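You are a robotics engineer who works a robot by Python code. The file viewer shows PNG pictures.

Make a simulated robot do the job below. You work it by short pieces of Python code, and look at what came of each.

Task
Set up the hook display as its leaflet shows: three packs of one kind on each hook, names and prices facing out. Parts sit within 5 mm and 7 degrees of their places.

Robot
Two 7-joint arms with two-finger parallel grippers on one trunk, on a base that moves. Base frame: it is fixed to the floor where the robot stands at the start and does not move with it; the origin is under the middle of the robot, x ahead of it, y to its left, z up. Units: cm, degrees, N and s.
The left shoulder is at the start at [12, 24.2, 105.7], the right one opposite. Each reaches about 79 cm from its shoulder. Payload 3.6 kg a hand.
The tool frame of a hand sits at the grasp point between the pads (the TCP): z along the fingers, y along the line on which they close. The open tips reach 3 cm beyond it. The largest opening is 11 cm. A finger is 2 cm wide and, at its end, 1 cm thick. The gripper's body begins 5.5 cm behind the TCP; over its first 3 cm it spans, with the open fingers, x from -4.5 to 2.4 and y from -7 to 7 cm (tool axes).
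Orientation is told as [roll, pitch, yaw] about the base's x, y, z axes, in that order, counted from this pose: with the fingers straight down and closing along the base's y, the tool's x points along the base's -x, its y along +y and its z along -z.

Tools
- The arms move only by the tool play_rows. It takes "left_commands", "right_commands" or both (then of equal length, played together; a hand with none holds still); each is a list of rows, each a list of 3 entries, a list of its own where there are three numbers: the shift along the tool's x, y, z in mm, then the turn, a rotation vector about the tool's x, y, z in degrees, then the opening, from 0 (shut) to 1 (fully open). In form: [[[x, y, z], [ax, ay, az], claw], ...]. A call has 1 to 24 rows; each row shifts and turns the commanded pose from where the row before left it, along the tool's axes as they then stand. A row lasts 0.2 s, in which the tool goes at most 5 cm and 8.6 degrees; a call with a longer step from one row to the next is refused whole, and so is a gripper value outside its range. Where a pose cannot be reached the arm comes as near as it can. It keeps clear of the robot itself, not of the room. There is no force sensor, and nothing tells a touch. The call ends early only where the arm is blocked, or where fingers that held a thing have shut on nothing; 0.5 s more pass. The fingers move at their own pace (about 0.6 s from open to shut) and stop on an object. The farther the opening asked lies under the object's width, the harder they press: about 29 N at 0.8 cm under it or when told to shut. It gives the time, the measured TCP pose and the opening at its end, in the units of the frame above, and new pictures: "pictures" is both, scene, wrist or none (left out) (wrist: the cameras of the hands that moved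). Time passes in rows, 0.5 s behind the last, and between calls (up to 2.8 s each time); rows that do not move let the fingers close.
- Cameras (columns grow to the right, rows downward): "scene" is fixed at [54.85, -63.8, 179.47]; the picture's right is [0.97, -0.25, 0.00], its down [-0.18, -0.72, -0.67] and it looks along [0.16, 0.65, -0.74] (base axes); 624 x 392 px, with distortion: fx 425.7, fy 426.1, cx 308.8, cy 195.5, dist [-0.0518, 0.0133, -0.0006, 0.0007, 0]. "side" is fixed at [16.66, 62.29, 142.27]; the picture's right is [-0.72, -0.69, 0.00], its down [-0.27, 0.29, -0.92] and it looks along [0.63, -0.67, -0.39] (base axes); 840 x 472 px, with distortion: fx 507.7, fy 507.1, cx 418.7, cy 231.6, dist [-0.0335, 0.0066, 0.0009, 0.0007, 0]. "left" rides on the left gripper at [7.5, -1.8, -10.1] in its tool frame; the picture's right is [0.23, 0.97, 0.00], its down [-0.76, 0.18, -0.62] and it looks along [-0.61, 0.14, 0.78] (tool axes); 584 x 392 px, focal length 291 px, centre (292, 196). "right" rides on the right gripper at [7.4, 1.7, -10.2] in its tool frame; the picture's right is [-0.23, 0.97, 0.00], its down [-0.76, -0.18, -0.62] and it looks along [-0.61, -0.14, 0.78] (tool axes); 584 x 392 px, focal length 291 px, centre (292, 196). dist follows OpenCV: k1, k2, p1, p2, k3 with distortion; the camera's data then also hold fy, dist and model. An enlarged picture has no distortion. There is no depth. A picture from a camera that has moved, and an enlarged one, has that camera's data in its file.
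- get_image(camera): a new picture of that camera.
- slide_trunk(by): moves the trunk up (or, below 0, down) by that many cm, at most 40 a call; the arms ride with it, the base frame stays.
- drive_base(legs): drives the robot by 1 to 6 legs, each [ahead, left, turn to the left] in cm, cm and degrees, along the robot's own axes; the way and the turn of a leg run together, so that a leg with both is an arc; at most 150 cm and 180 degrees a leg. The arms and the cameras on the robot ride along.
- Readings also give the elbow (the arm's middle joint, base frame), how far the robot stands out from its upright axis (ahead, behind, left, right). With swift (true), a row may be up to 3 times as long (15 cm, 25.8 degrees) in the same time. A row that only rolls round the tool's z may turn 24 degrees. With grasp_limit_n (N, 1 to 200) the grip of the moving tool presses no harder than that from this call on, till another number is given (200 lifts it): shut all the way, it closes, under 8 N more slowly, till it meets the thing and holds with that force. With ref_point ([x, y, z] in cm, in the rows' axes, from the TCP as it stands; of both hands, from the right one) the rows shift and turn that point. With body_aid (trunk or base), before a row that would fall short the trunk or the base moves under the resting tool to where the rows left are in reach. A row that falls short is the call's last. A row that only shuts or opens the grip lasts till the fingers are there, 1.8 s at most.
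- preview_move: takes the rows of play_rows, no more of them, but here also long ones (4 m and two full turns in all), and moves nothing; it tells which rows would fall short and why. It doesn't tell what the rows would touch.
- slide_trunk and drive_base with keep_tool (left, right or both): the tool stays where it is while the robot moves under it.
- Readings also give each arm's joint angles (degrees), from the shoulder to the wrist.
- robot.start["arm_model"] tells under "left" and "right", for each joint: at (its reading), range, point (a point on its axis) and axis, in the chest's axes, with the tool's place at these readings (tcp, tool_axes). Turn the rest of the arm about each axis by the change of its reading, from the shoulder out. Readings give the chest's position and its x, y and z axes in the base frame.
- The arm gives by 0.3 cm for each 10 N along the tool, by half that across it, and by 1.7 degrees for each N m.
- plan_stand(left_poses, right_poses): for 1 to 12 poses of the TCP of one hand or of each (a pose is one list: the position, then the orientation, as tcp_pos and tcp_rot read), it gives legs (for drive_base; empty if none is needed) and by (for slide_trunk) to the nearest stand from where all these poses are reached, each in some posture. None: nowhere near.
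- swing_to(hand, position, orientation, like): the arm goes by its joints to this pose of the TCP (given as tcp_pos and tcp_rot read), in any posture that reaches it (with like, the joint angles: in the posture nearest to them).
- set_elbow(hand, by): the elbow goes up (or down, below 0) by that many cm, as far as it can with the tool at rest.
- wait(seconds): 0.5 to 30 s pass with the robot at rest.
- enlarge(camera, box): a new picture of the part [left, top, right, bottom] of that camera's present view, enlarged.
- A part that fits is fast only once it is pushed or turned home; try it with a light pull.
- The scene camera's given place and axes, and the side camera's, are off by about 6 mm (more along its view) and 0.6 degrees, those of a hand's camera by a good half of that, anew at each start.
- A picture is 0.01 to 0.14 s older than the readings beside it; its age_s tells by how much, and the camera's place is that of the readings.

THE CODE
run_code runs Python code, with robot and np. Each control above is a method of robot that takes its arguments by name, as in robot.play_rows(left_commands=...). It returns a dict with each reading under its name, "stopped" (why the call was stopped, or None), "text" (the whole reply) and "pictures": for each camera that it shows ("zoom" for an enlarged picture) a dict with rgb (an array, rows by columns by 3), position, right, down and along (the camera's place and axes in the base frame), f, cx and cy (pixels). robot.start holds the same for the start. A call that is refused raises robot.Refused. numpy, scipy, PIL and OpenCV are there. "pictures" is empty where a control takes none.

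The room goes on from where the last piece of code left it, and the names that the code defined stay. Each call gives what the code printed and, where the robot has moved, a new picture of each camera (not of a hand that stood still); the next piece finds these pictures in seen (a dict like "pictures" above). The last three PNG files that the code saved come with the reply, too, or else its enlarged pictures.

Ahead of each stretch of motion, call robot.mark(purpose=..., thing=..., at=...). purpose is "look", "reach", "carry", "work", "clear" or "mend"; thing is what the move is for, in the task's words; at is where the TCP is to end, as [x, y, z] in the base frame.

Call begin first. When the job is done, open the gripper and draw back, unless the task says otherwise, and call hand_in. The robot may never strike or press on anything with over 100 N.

Request:
begin()

```text
The code runs in /workdir/runs/start0.
time: 0.0
left_tcp_pos: [33.45, 9.96, 128.28]
left_tcp_rot: [0.0, 0.2, 0.1]
left_width: 11.02
left_joint angles: [169.6, 22.7, -90.9, 83.0, -97.2, 156.0, -172.0]
left_elbow: [25.45, 33.94, 132.63]
right_tcp_pos: [31.1, -15.71, 122.58]
right_tcp_rot: [0.0, 0.1, -0.1]
right_width: 10.98
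right_joint angles: [159.5, 37.0, -78.6, 104.2, -96.7, 152.7, -158.6]
right_elbow: [27.38, -40.9, 127.5]
trunk travel left (down, up): [-17.6, 58.7]
robot x, y, heading: [0.17, -0.02, -0.2]
stands out: [38.3, 27.0, 39.9, 47.4]
chest position: [10.14, -0.02, 106.27]
chest axes: [[0.9599, 0.0, -0.2805], [0.0, 1.0, 0.0], [0.2805, 0.0, 0.9599]]
at 0 s; pictures: scene, right, left, side
```

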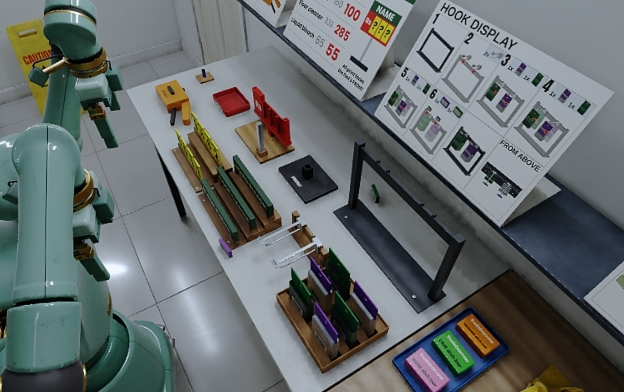

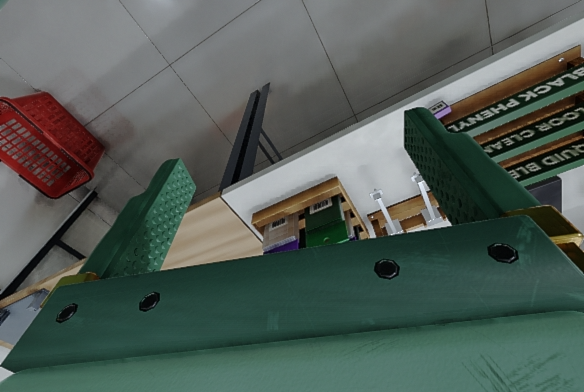

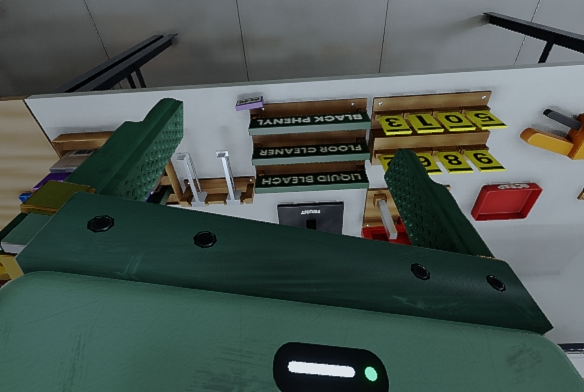

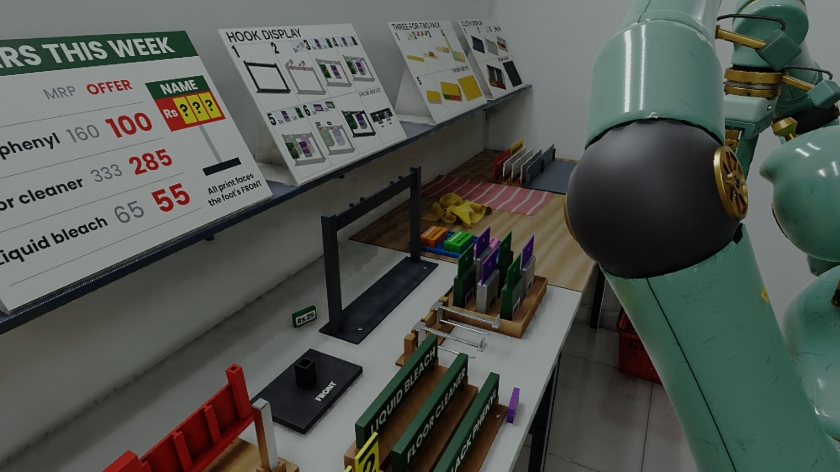

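```python
print(robot.start.keys())
from PIL import Image
def save(p,name):
    Image.fromarray(p['rgb']).save(name)
r=robot.enlarge(camera='scene',box=[370,0,620,230]); save(r['pictures']['zoom'],'a.png'); print(r['text']); print({k:v for k,v in r['pictures']['zoom'].items() if k!='rgb'}, r['pictures']['zoom']['rgb'].shape)
r=robot.enlarge(camera='side',box=[215,15,415,190]); save(r['pictures']['zoom'],'b.png')
print(robot.start['arm_model'])
```

```text
dict_keys(['stopped', 'text', 'time', 'left_tcp_pos', 'left_tcp_rot', 'left_width', 'left_joint angles', 'left_elbow', 'right_tcp_pos', 'right_tcp_rot', 'right_width', 'right_joint angles', 'right_elbow', 'trunk travel left (down, up)', 'robot x, y, heading', 'stands out', 'chest position', 'chest axes', 'pictures', 'arm_model'])
1.64 times; it has an f, cx and cy of its own
{'position': array([ 54.85, -63.8 , 179.47]), 'right': array([ 0.9695, -0.2451,  0.    ]), 'down': array([-0.1822, -0.7208, -0.6687]), 'along': array([ 0.1639,  0.6483, -0.7435]), 'f': 698.3, 'cx': 85.1, 'cy': 330.2, 'age_s': 0.054} (388, 624, 3)
{'left': {'at': [169.6, 22.66, -90.86, 82.96, -97.21, 156.03, -172.03], 'range': [[-66.0, 170.0], [-23.0, 147.0], [-147.0, 147.0], [2.0, 144.0], [-164.0, 164.0], [-164.0, 164.0], [-172.0, 172.0]], 'point': [[1.94, 17.37, 0.01], [1.94, 24.18, 0.01], [3.49, 27.78, 8.51], [7.37, 33.5, 29.43], [8.77, 26.94, 36.39], [10.8, 9.93, 45.88], [12.34, 9.93, 40.6]], 'axis': [[0.0, -1.0, 0.0], [-0.9837, 0.0, 0.18], [-0.1661, -0.3852, -0.9077], [0.9825, 0.0138, -0.1857], [-0.1038, 0.8685, -0.4846], [-0.0259, 0.8585, 0.5121], [-0.2797, 0.0014, 0.9601]], 'slides': [False, False, False, False, False, False, False], 'tcp': [16.12, 9.91, 27.64], 'tool_axes': [[-0.9601, -0.002, -0.2797], [-0.0015, 1.0, -0.0019], [0.2797, -0.0014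, -0.9601]]}, 'right': {'at': [159.48, 37.05, -78.59, 104.23, -96.75, 152.68, -158.62], 'range': [[-66.0, 170.0], [-23.0, 147.0], [-147.0, 147.0], [2.0, 144.0], [-164.0, 164.0], [-164.0, 164.0], [-172.0, 172.0]], 'point': [[1.94, -17.36, 0.01], [1.94, -24.17, 0.02], [4.55, -29.81, 7.01], [10.71, -40.68, 25.16], [11.08, -33.47, 31.58], [10.14, -15.72, 39.8], [11.68, -15.72, 34.52]], 'axis': [[0.0, -1.0, 0.0], [0.9367, 0.0, -0.35], [0.2793, -0.6025, 0.7477], [-0.96, -0.1579, 0.2314], [-0.048, 0.9065, 0.4195], [-0.1637, 0.8062, -0.5685], [0.2798, 0.0002, -0.9601]], 'slides': [False, False, False, False, False, False, False], 'tcp': [15.45, -15.71, 21.56], 'tool_axes': [[-0.9601, -0.0007, -0.2798], [-0.0008, 1.0, 0.0], [0.2798, 0.0002, -0.9601]]}}
at 0 s; pictures: a.png, b.png
```

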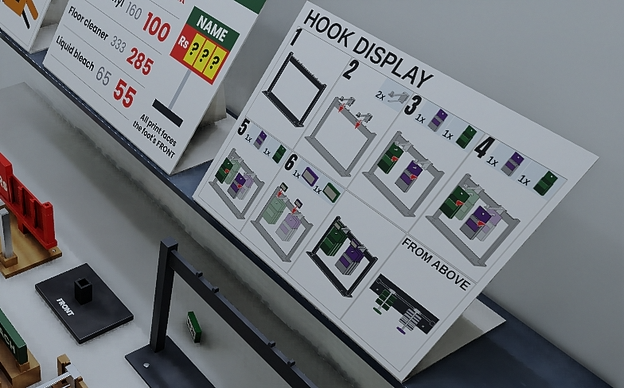

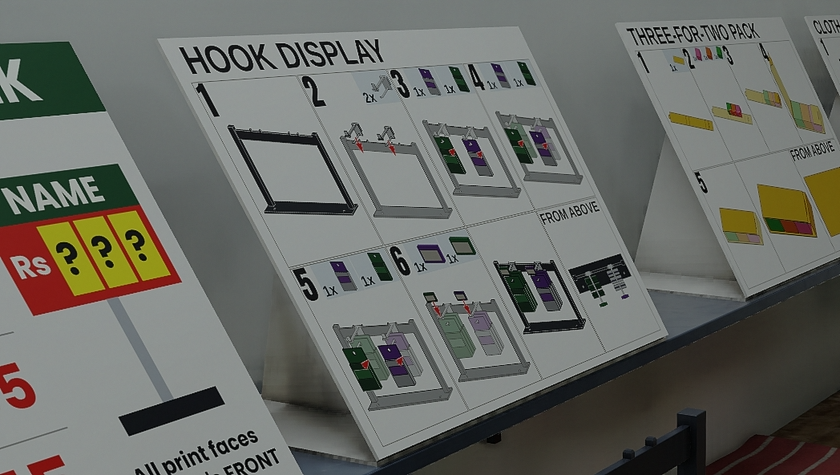

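```python
def zoom(cam,box,name=None,up=1):
    r=robot.enlarge(camera=cam,box=box); p=r['pictures']['zoom']
    if name:
        im=Image.fromarray(p['rgb'])
        if up!=1: im=im.resize((int(im.width*up),int(im.height*up)),Image.LANCZOS)
        im.save(name)
    return p
zoom('scene',[410,20,514,105],'a.png',2)
zoom('scene',[440,125,554,210],'b.png',2)
zoom('scene',[380,65,484,150],'c.png',2)
```

```text
at 0 s; pictures: a.png, b.png, c.png
```

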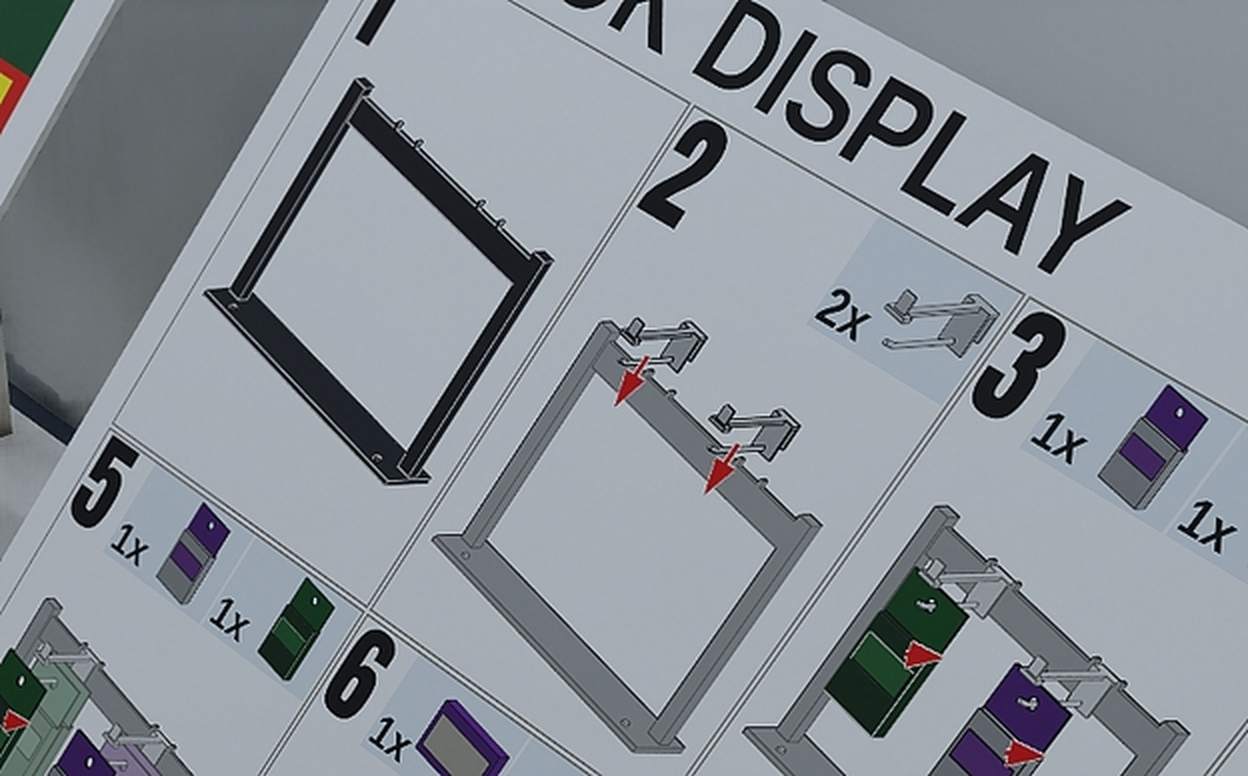

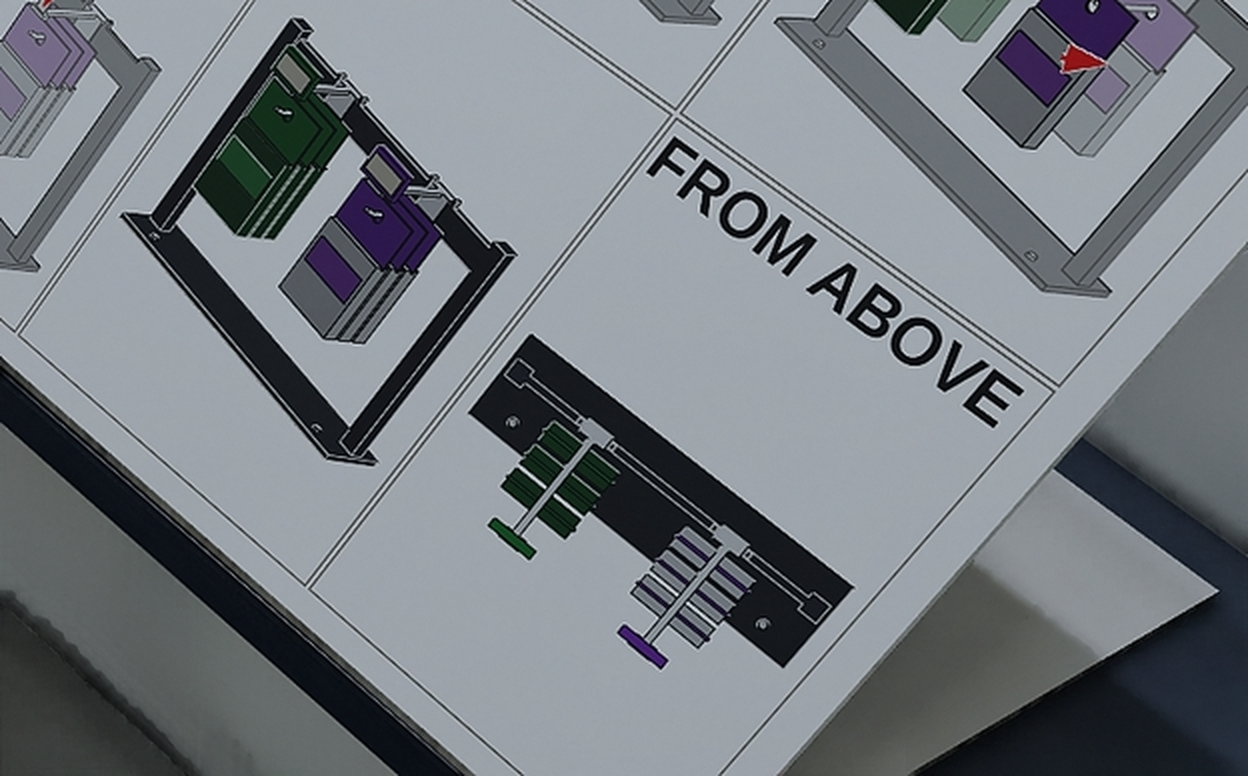

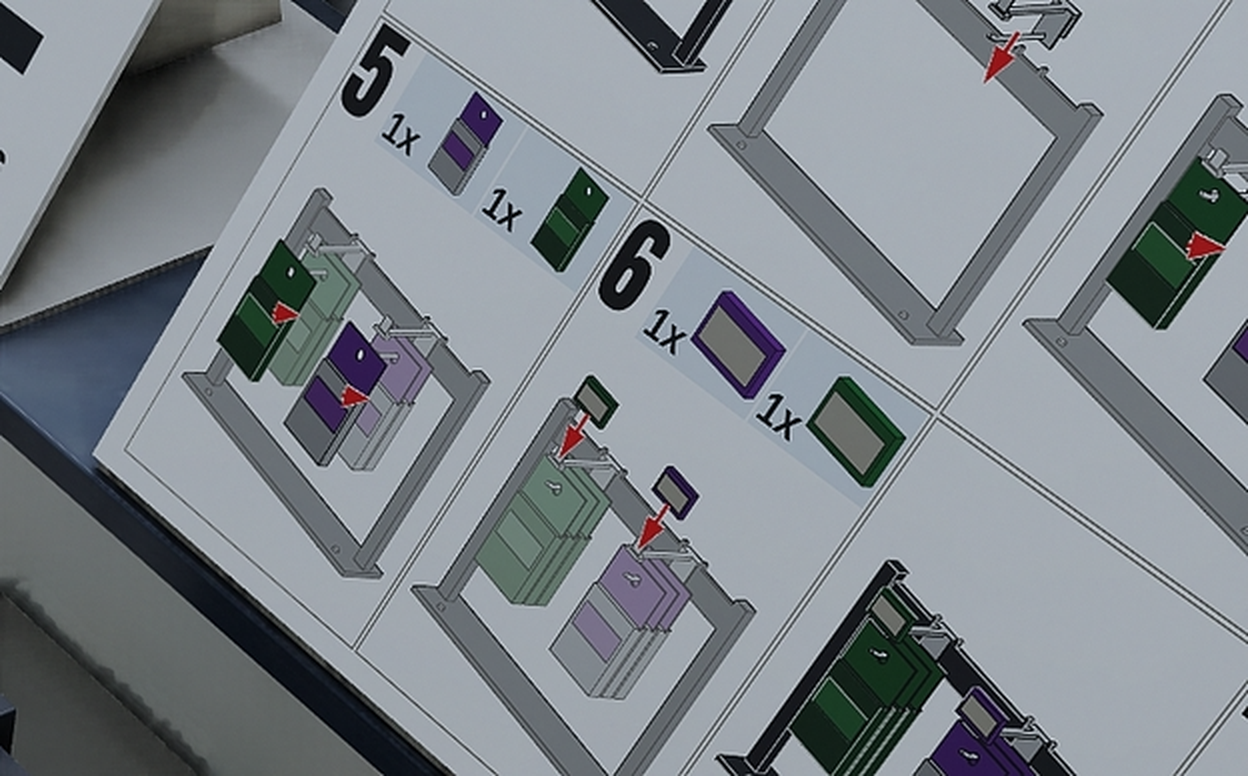

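```python
zoom('scene',[240,195,344,280],'a.png',2)
zoom('scene',[260,235,400,385],'b.png',2)
zoom('scene',[320,130,480,320],'c.png',2)
```

```text
at 0 s; pictures: a.png, b.png, c.png
```

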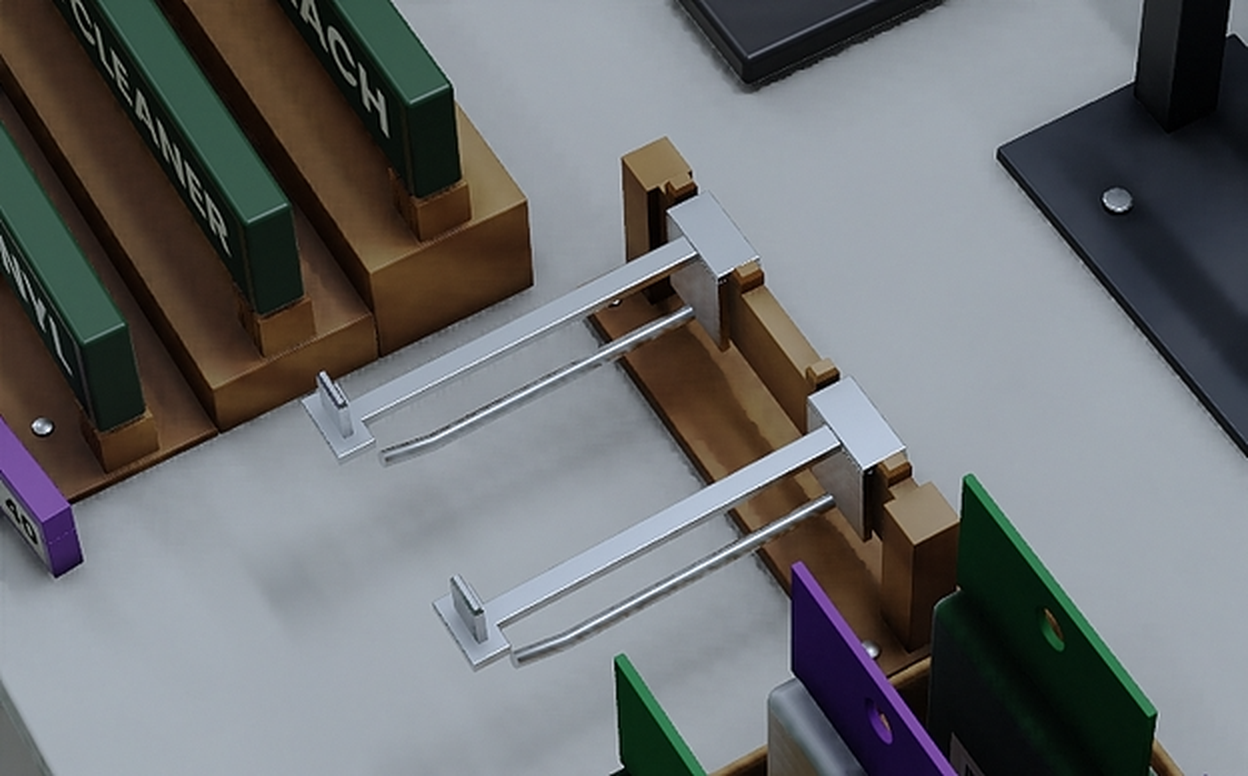

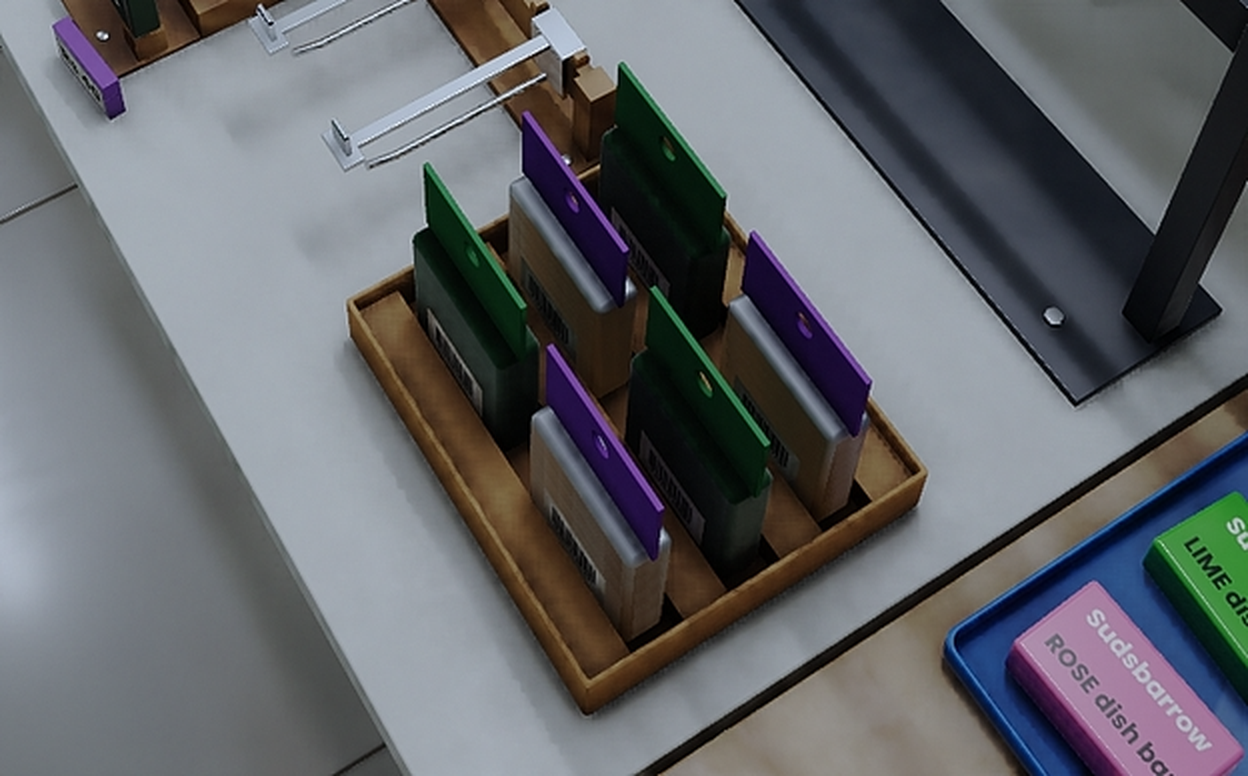

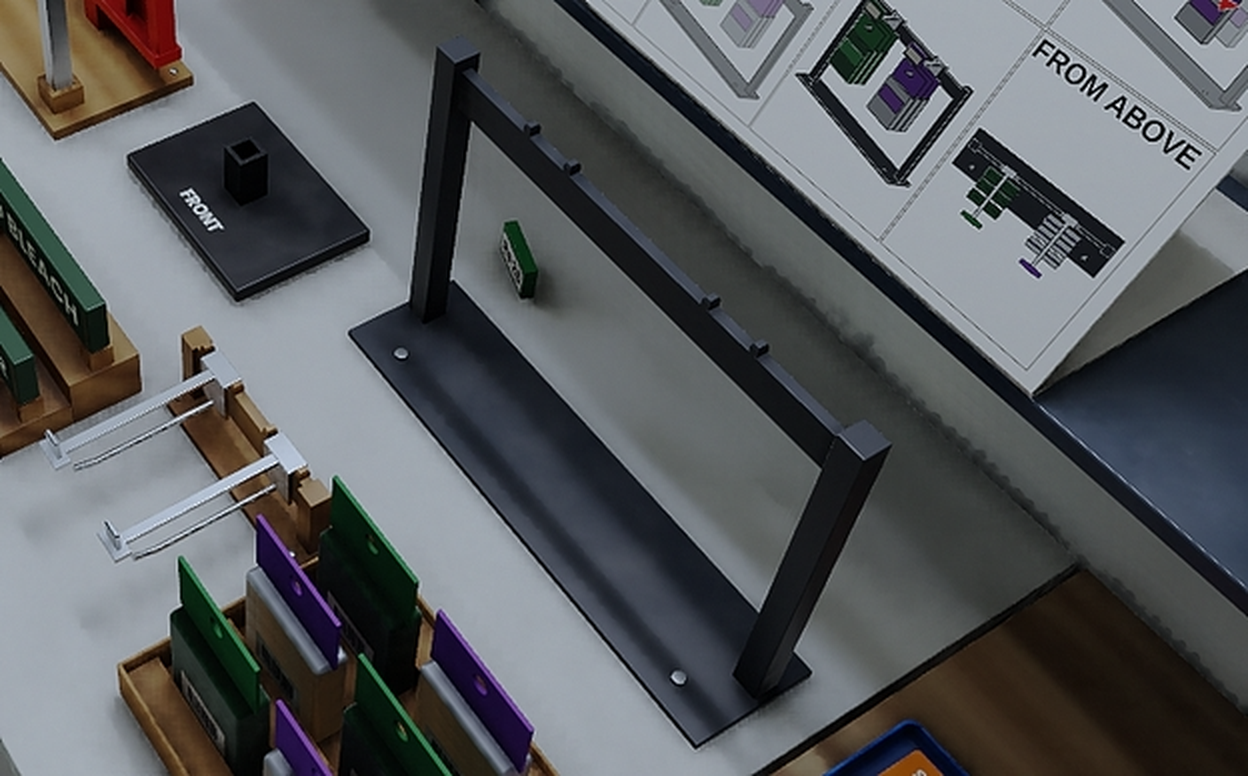

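```python
zoom('side',[385,285,525,375],'a.png',1.6)
zoom('side',[425,215,565,345],'b.png',1.6)
zoom('side',[280,155,460,350],'c.png',1.6)
```

```text
at 0 s; pictures: a.png, b.png, c.png
```

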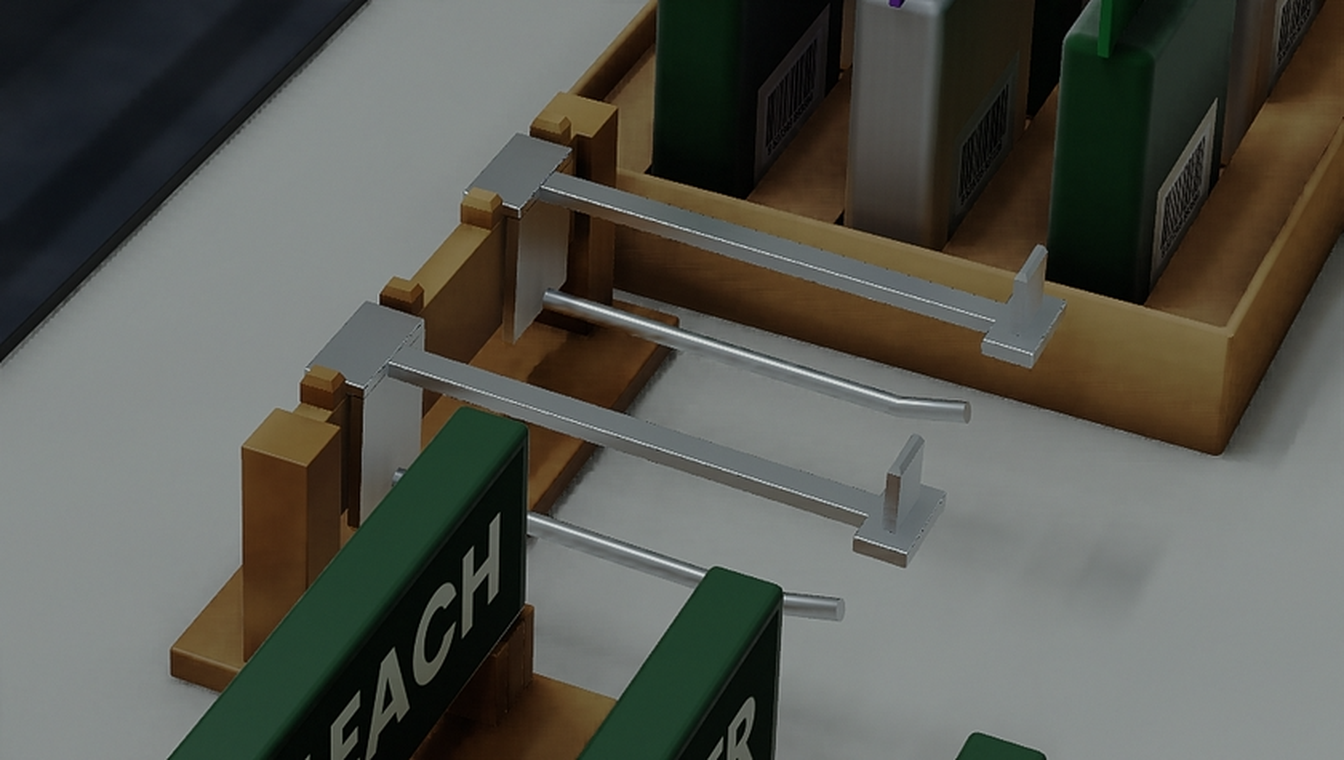

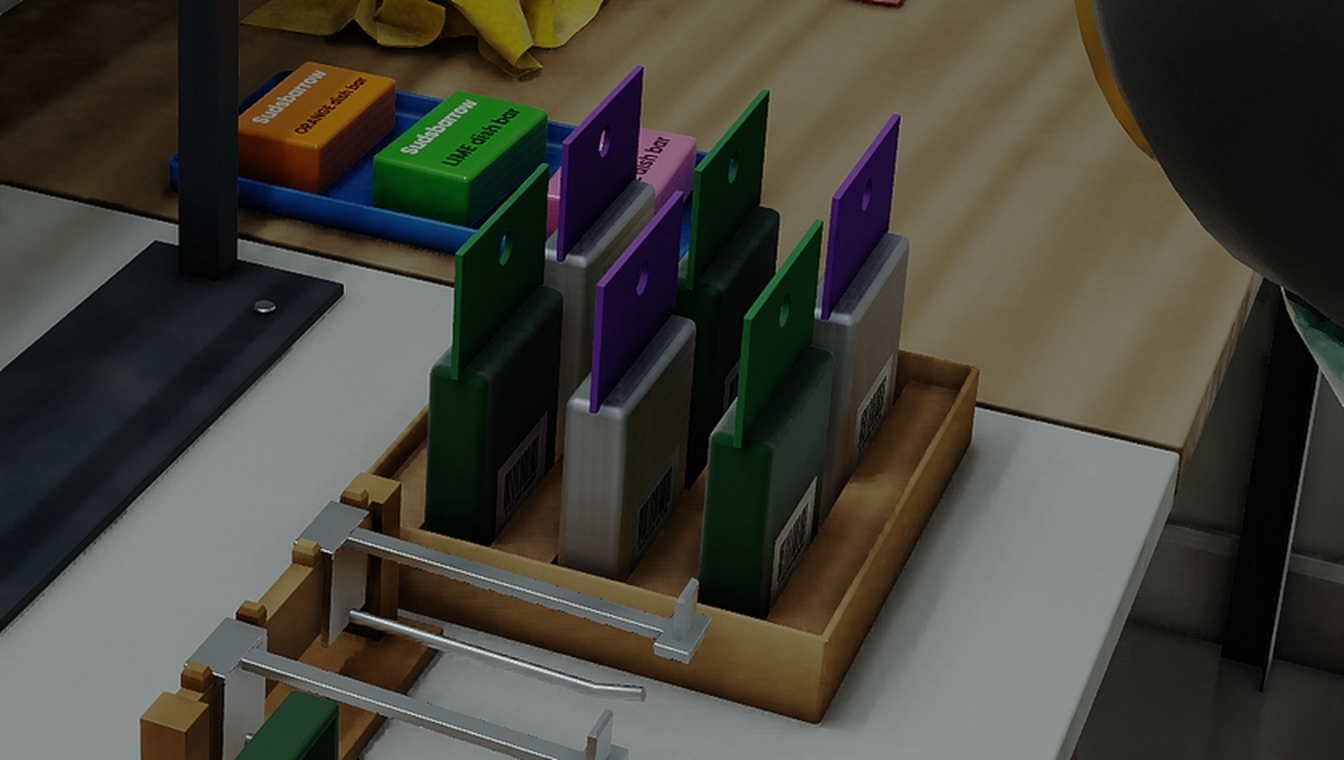

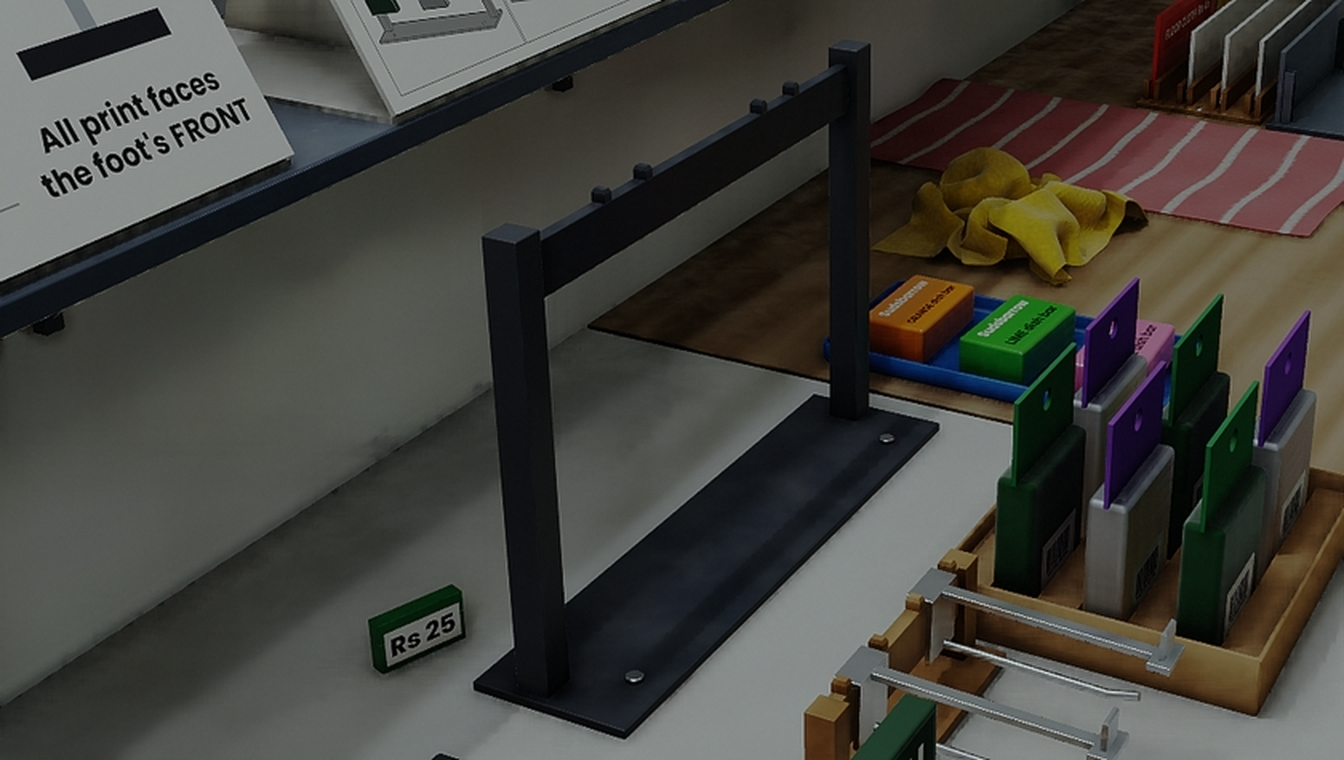

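```python
import cv2
from PIL import ImageDraw
from scipy.spatial.transform import Rotation as Rot
from scipy.optimize import least_squares
np.set_printoptions(precision=2,suppress=True,linewidth=160)
Z={}
def zz(key,cam,box,name=None,up=2,gain=1.0):
    p=dict(robot.enlarge(camera=cam,box=box)['pictures']['zoom']); p['up']=up; p['cam']=cam; Z[key]=p
    if name: show(key,name,gain)
    return p
def show(key,name,gain=1.0,pts=None):
    p=Z[key]; up=p['up']
    a=p['rgb'].astype(float)/255
    if gain!=1: a=a**(1/gain)
    im=Image.fromarray((a*255).astype(np.uint8)); im=im.resize((int(im.width*up),int(im.height*up)),Image.BICUBIC)
    if pts is not None:
        d=ImageDraw.Draw(im)
        for P in pts:
            u,v=proj(key,P); d.ellipse([u-2,v-2,u+2,v+2],outline=(255,0,0))
    im.save(name)
def ray(key,u,v):
    p=Z[key]; up=p['up']
    u=(u+.5)/up-.5; v=(v+.5)/up-.5
    d=p['along']+p['right']*(u-p['cx'])/p['f']+p['down']*(v-p['cy'])/p['f']
    return np.array(p['position']),d/np.linalg.norm(d)
def proj(key,P):
    p=Z[key]; up=p['up']; q=np.array(P)-p['position']
    u=p['cx']+p['f']*(q@p['right'])/(q@p['along']); v=p['cy']+p['f']*(q@p['down'])/(q@p['along'])
    return np.array([(u+.5)*up-.5,(v+.5)*up-.5])
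def tri(*obs):
    A=np.zeros((3,3));b=np.zeros(3);rs=[ray(*o) for o in obs]
    for o,d in rs:
        M=np.eye(3)-np.outer(d,d);A+=M;b+=M@o
    P=np.linalg.solve(A,b)
    return P,[round(float(np.linalg.norm(np.cross(P-o,d))),2) for o,d in rs]
def onz(key,u,v,z,ax=2):
    o,d=ray(key,u,v); return o+d*(z-o[ax])/d[ax]
zz('s_hook','scene',[240,200,344,275],'a.png',2,1.3)
zz('d_hook','side',[385,290,525,370],'b.png',1.5,1.3)
zz('l_hook','left',[160,140,260,210],'c.png',2,1.3)
for k in Z: print(k,Z[k]['rgb'].shape,Z[k]['f'],Z[k]['cx'],Z[k]['cy'],Z[k]['position'])
for k,p in robot.start['pictures'].items(): print(k,{a:b for a,b in p.items() if a!='rgb'})
```

```text
s_hook (388, 624, 3) 2197.7 399.1 -23.4 [ 54.85 -63.8  179.47]
d_hook (475, 840, 3) 2993.2 205.5 -344.8 [ 16.66  62.29 142.27]
l_hook (392, 584, 3) 1631.2 751.2 313.6 [ 25.89   8.24 138.51]
scene {'position': array([ 54.85, -63.8 , 179.47]), 'right': array([ 0.97, -0.25,  0.  ]), 'down': array([-0.18, -0.72, -0.67]), 'along': array([ 0.16,  0.65, -0.74]), 'f': 425.7, 'cx': 308.8, 'cy': 195.5, 'fy': 426.1, 'dist': array([-0.05,  0.01, -0.  ,  0.  ,  0.  ]), 'model': 'radial', 'age_s': 0.054}
right {'position': array([ 23.63, -13.89, 132.75]), 'right': array([ 0.23,  0.97, -0.  ]), 'down': array([ 0.76, -0.18,  0.62]), 'along': array([ 0.61, -0.14, -0.78]), 'f': 291.3, 'cx': 292.0, 'cy': 196.0, 'age_s': 0.042}
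left {'position': array([ 25.89,   8.24, 138.51]), 'right': array([-0.23,  0.97, -0.  ]), 'down': array([0.76, 0.18, 0.62]), 'along': array([ 0.61,  0.14, -0.78]), 'f': 291.3, 'cx': 292.0, 'cy': 196.0, 'age_s': 0.024}
side {'position': array([ 16.66,  62.29, 142.27]), 'right': array([-0.72, -0.69,  0.  ]), 'down': array([-0.27,  0.29, -0.92]), 'along': array([ 0.63, -0.67, -0.39]), 'f': 507.7, 'cx': 418.7, 'cy': 231.6, 'fy': 507.1, 'dist': array([-0.03,  0.01,  0.  ,  0.  ,  0.  ]), 'model': 'radial', 'age_s': 0.05}
at 0 s; pictures: a.png, b.png, c.png
```

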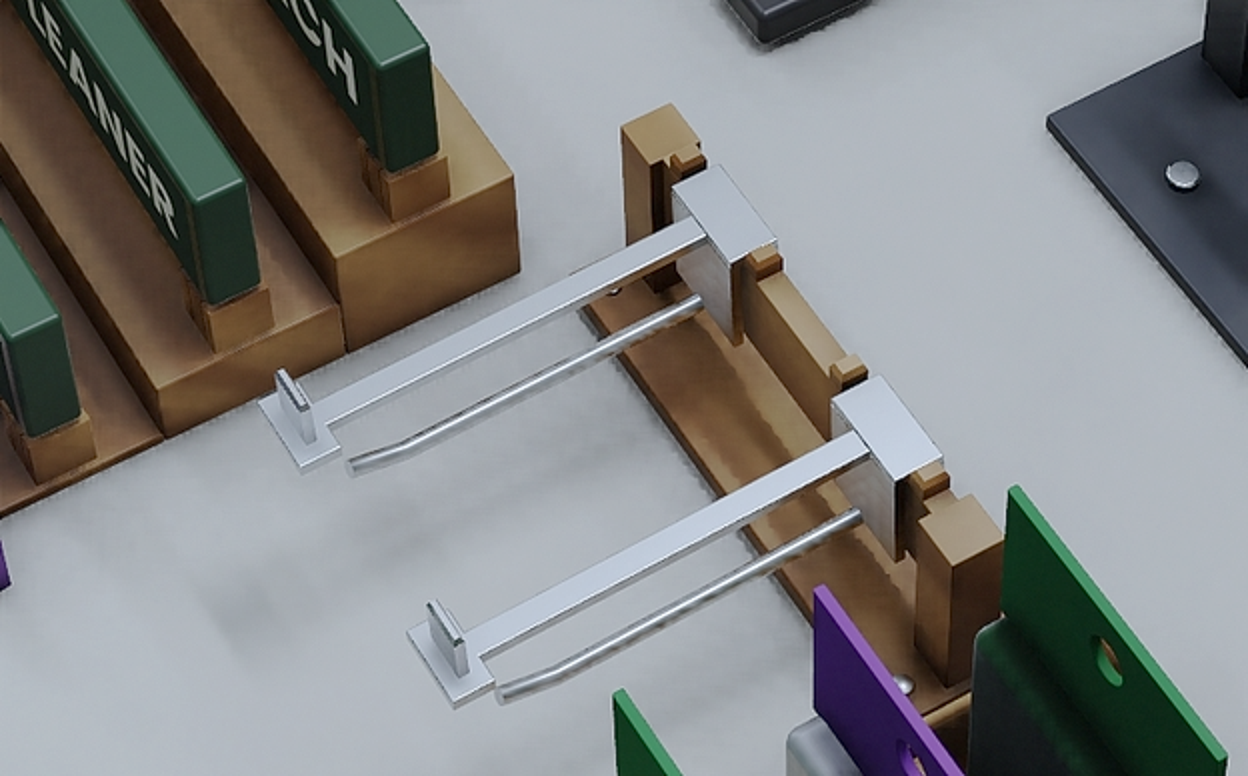

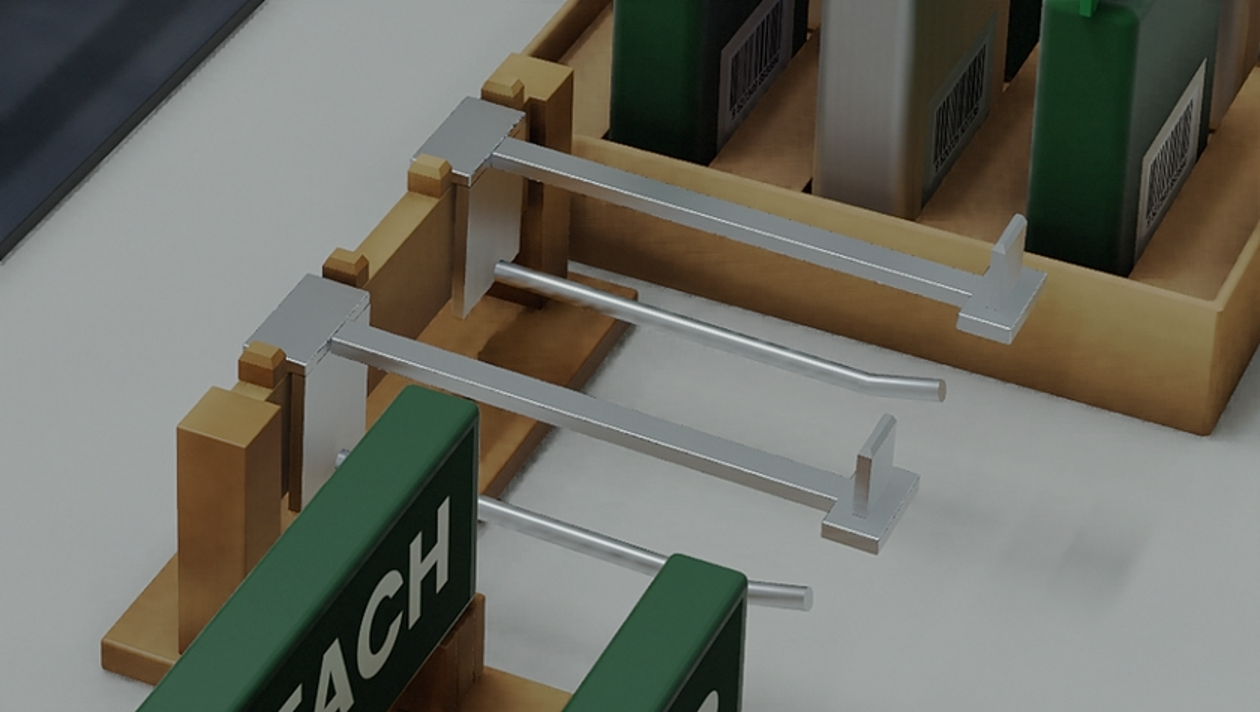

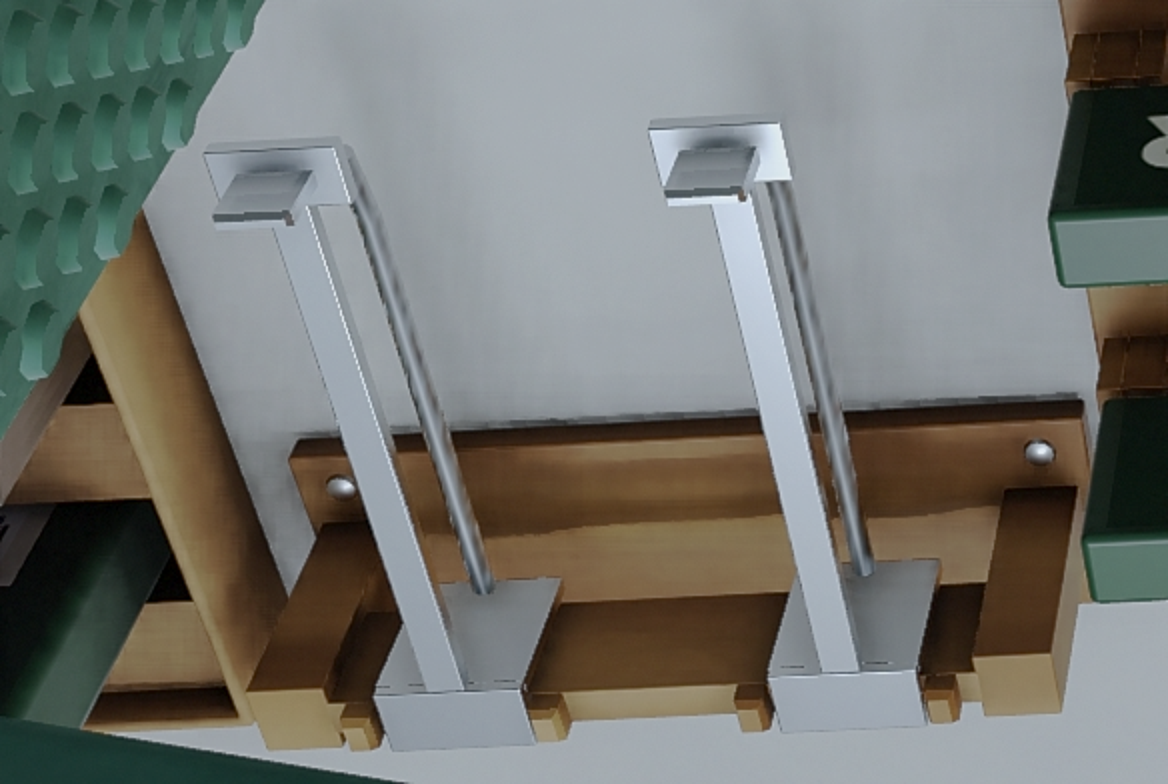

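```python
zz('r_hook','right',[355,165,455,240],'a.png',2,1.3)
zz('s_frame','scene',[335,135,475,250],'b.png',2,1.6)
zz('d_frame','side',[305,158,445,238],'c.png',1.5,1.8)
```

```text
at 0 s; pictures: a.png, b.png, c.png
```

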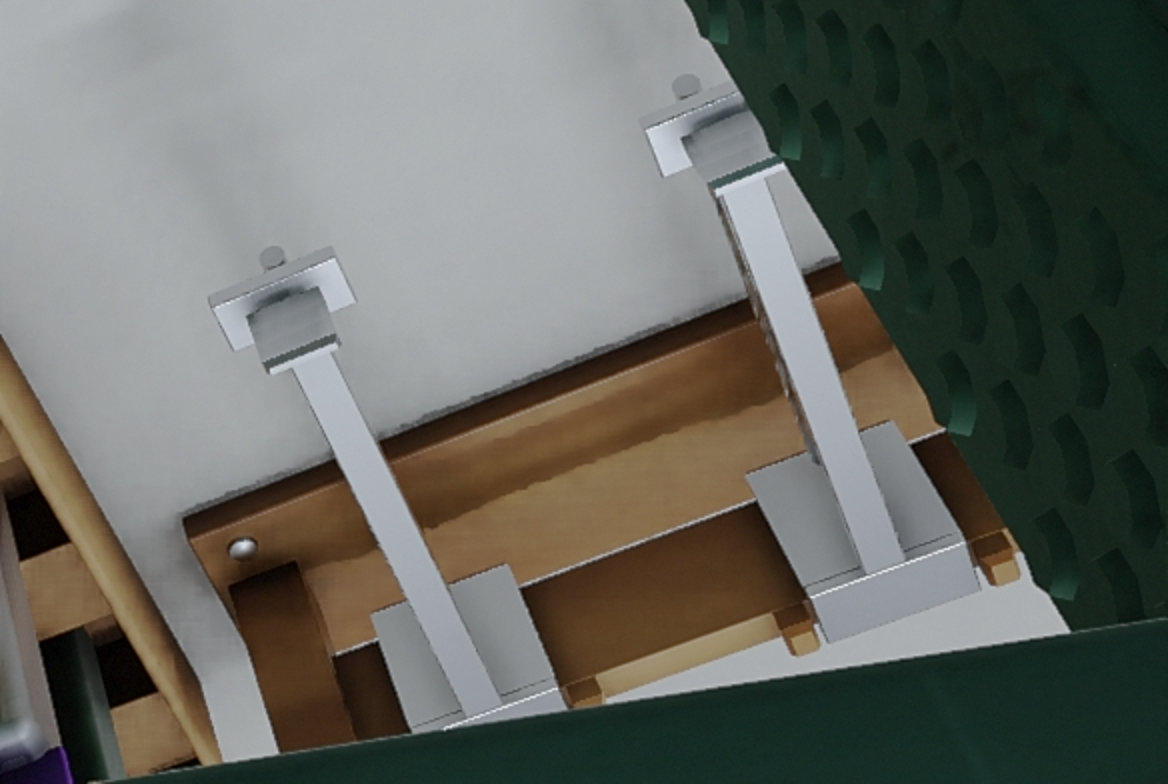

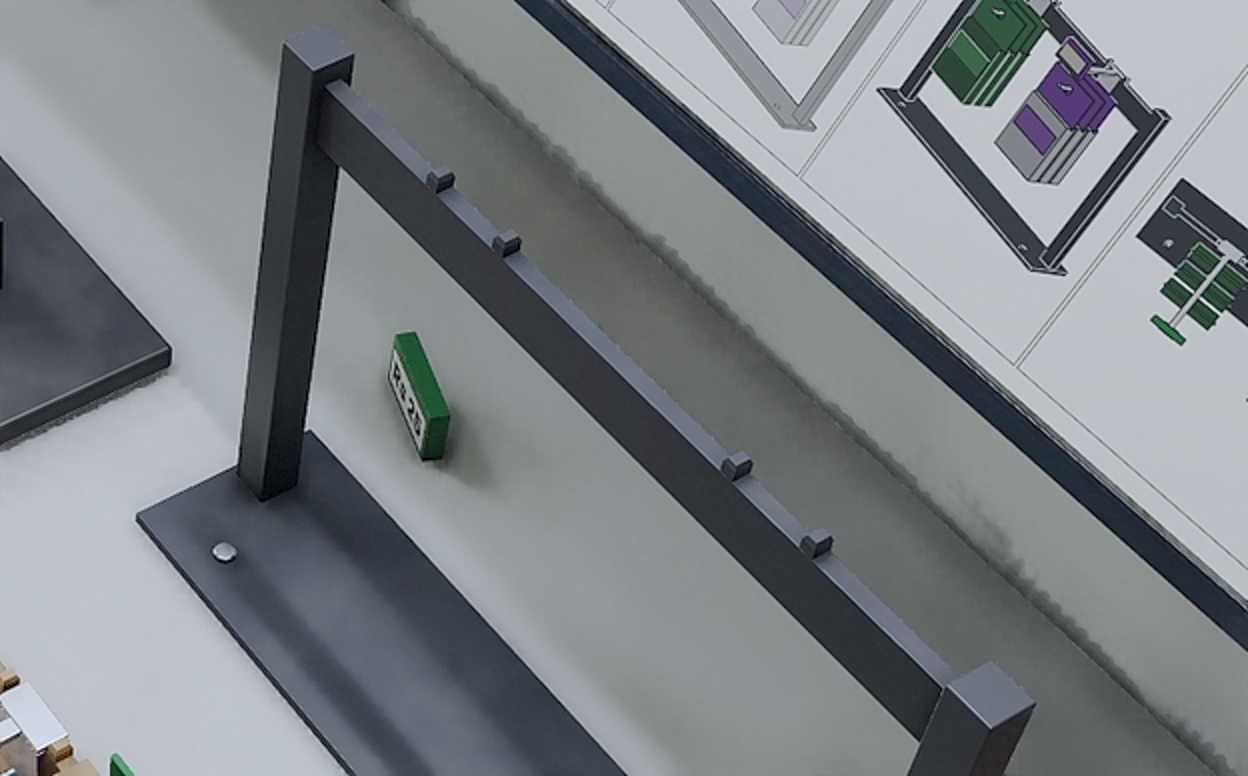

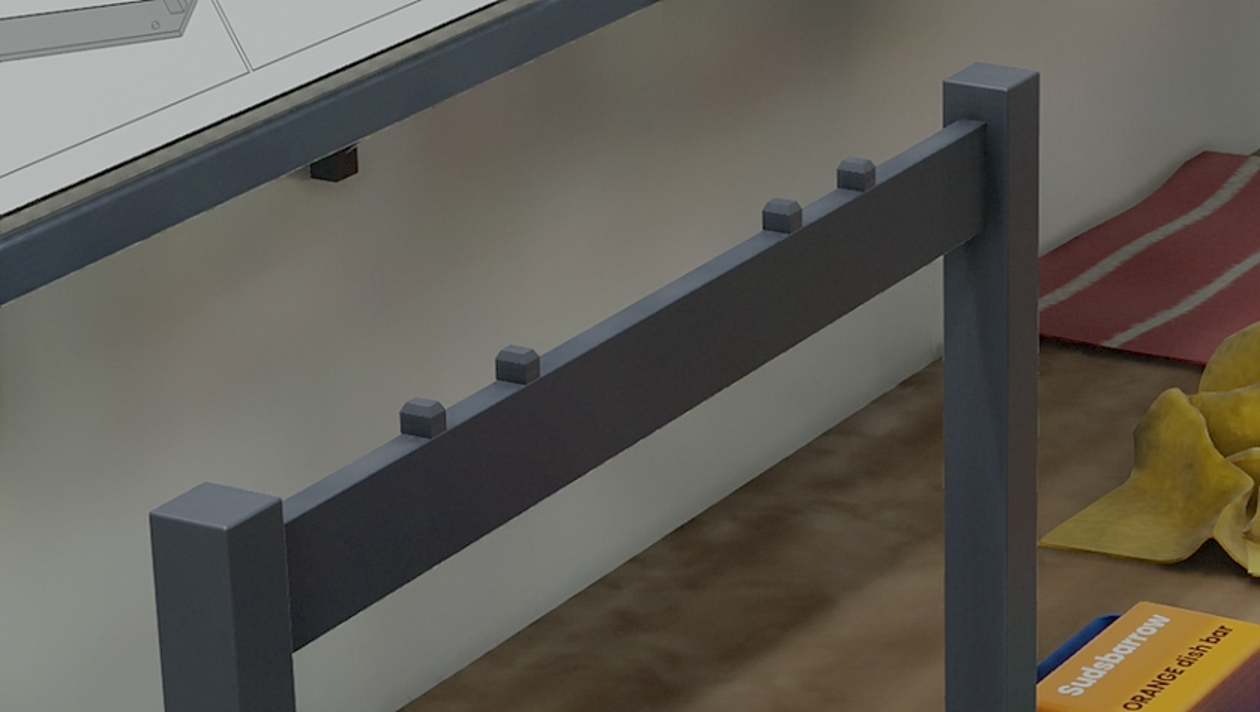

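```python
zz('r_pack','right',[245,170,375,257],'a.png',2,1.3)
zz('s_pack','scene',[265,243,395,378],'b.png',2,1.6)
zz('d_pack','side',[425,222,565,322],'c.png',1.5,1.8)
```

```text
at 0 s; pictures: a.png, b.png, c.png
```

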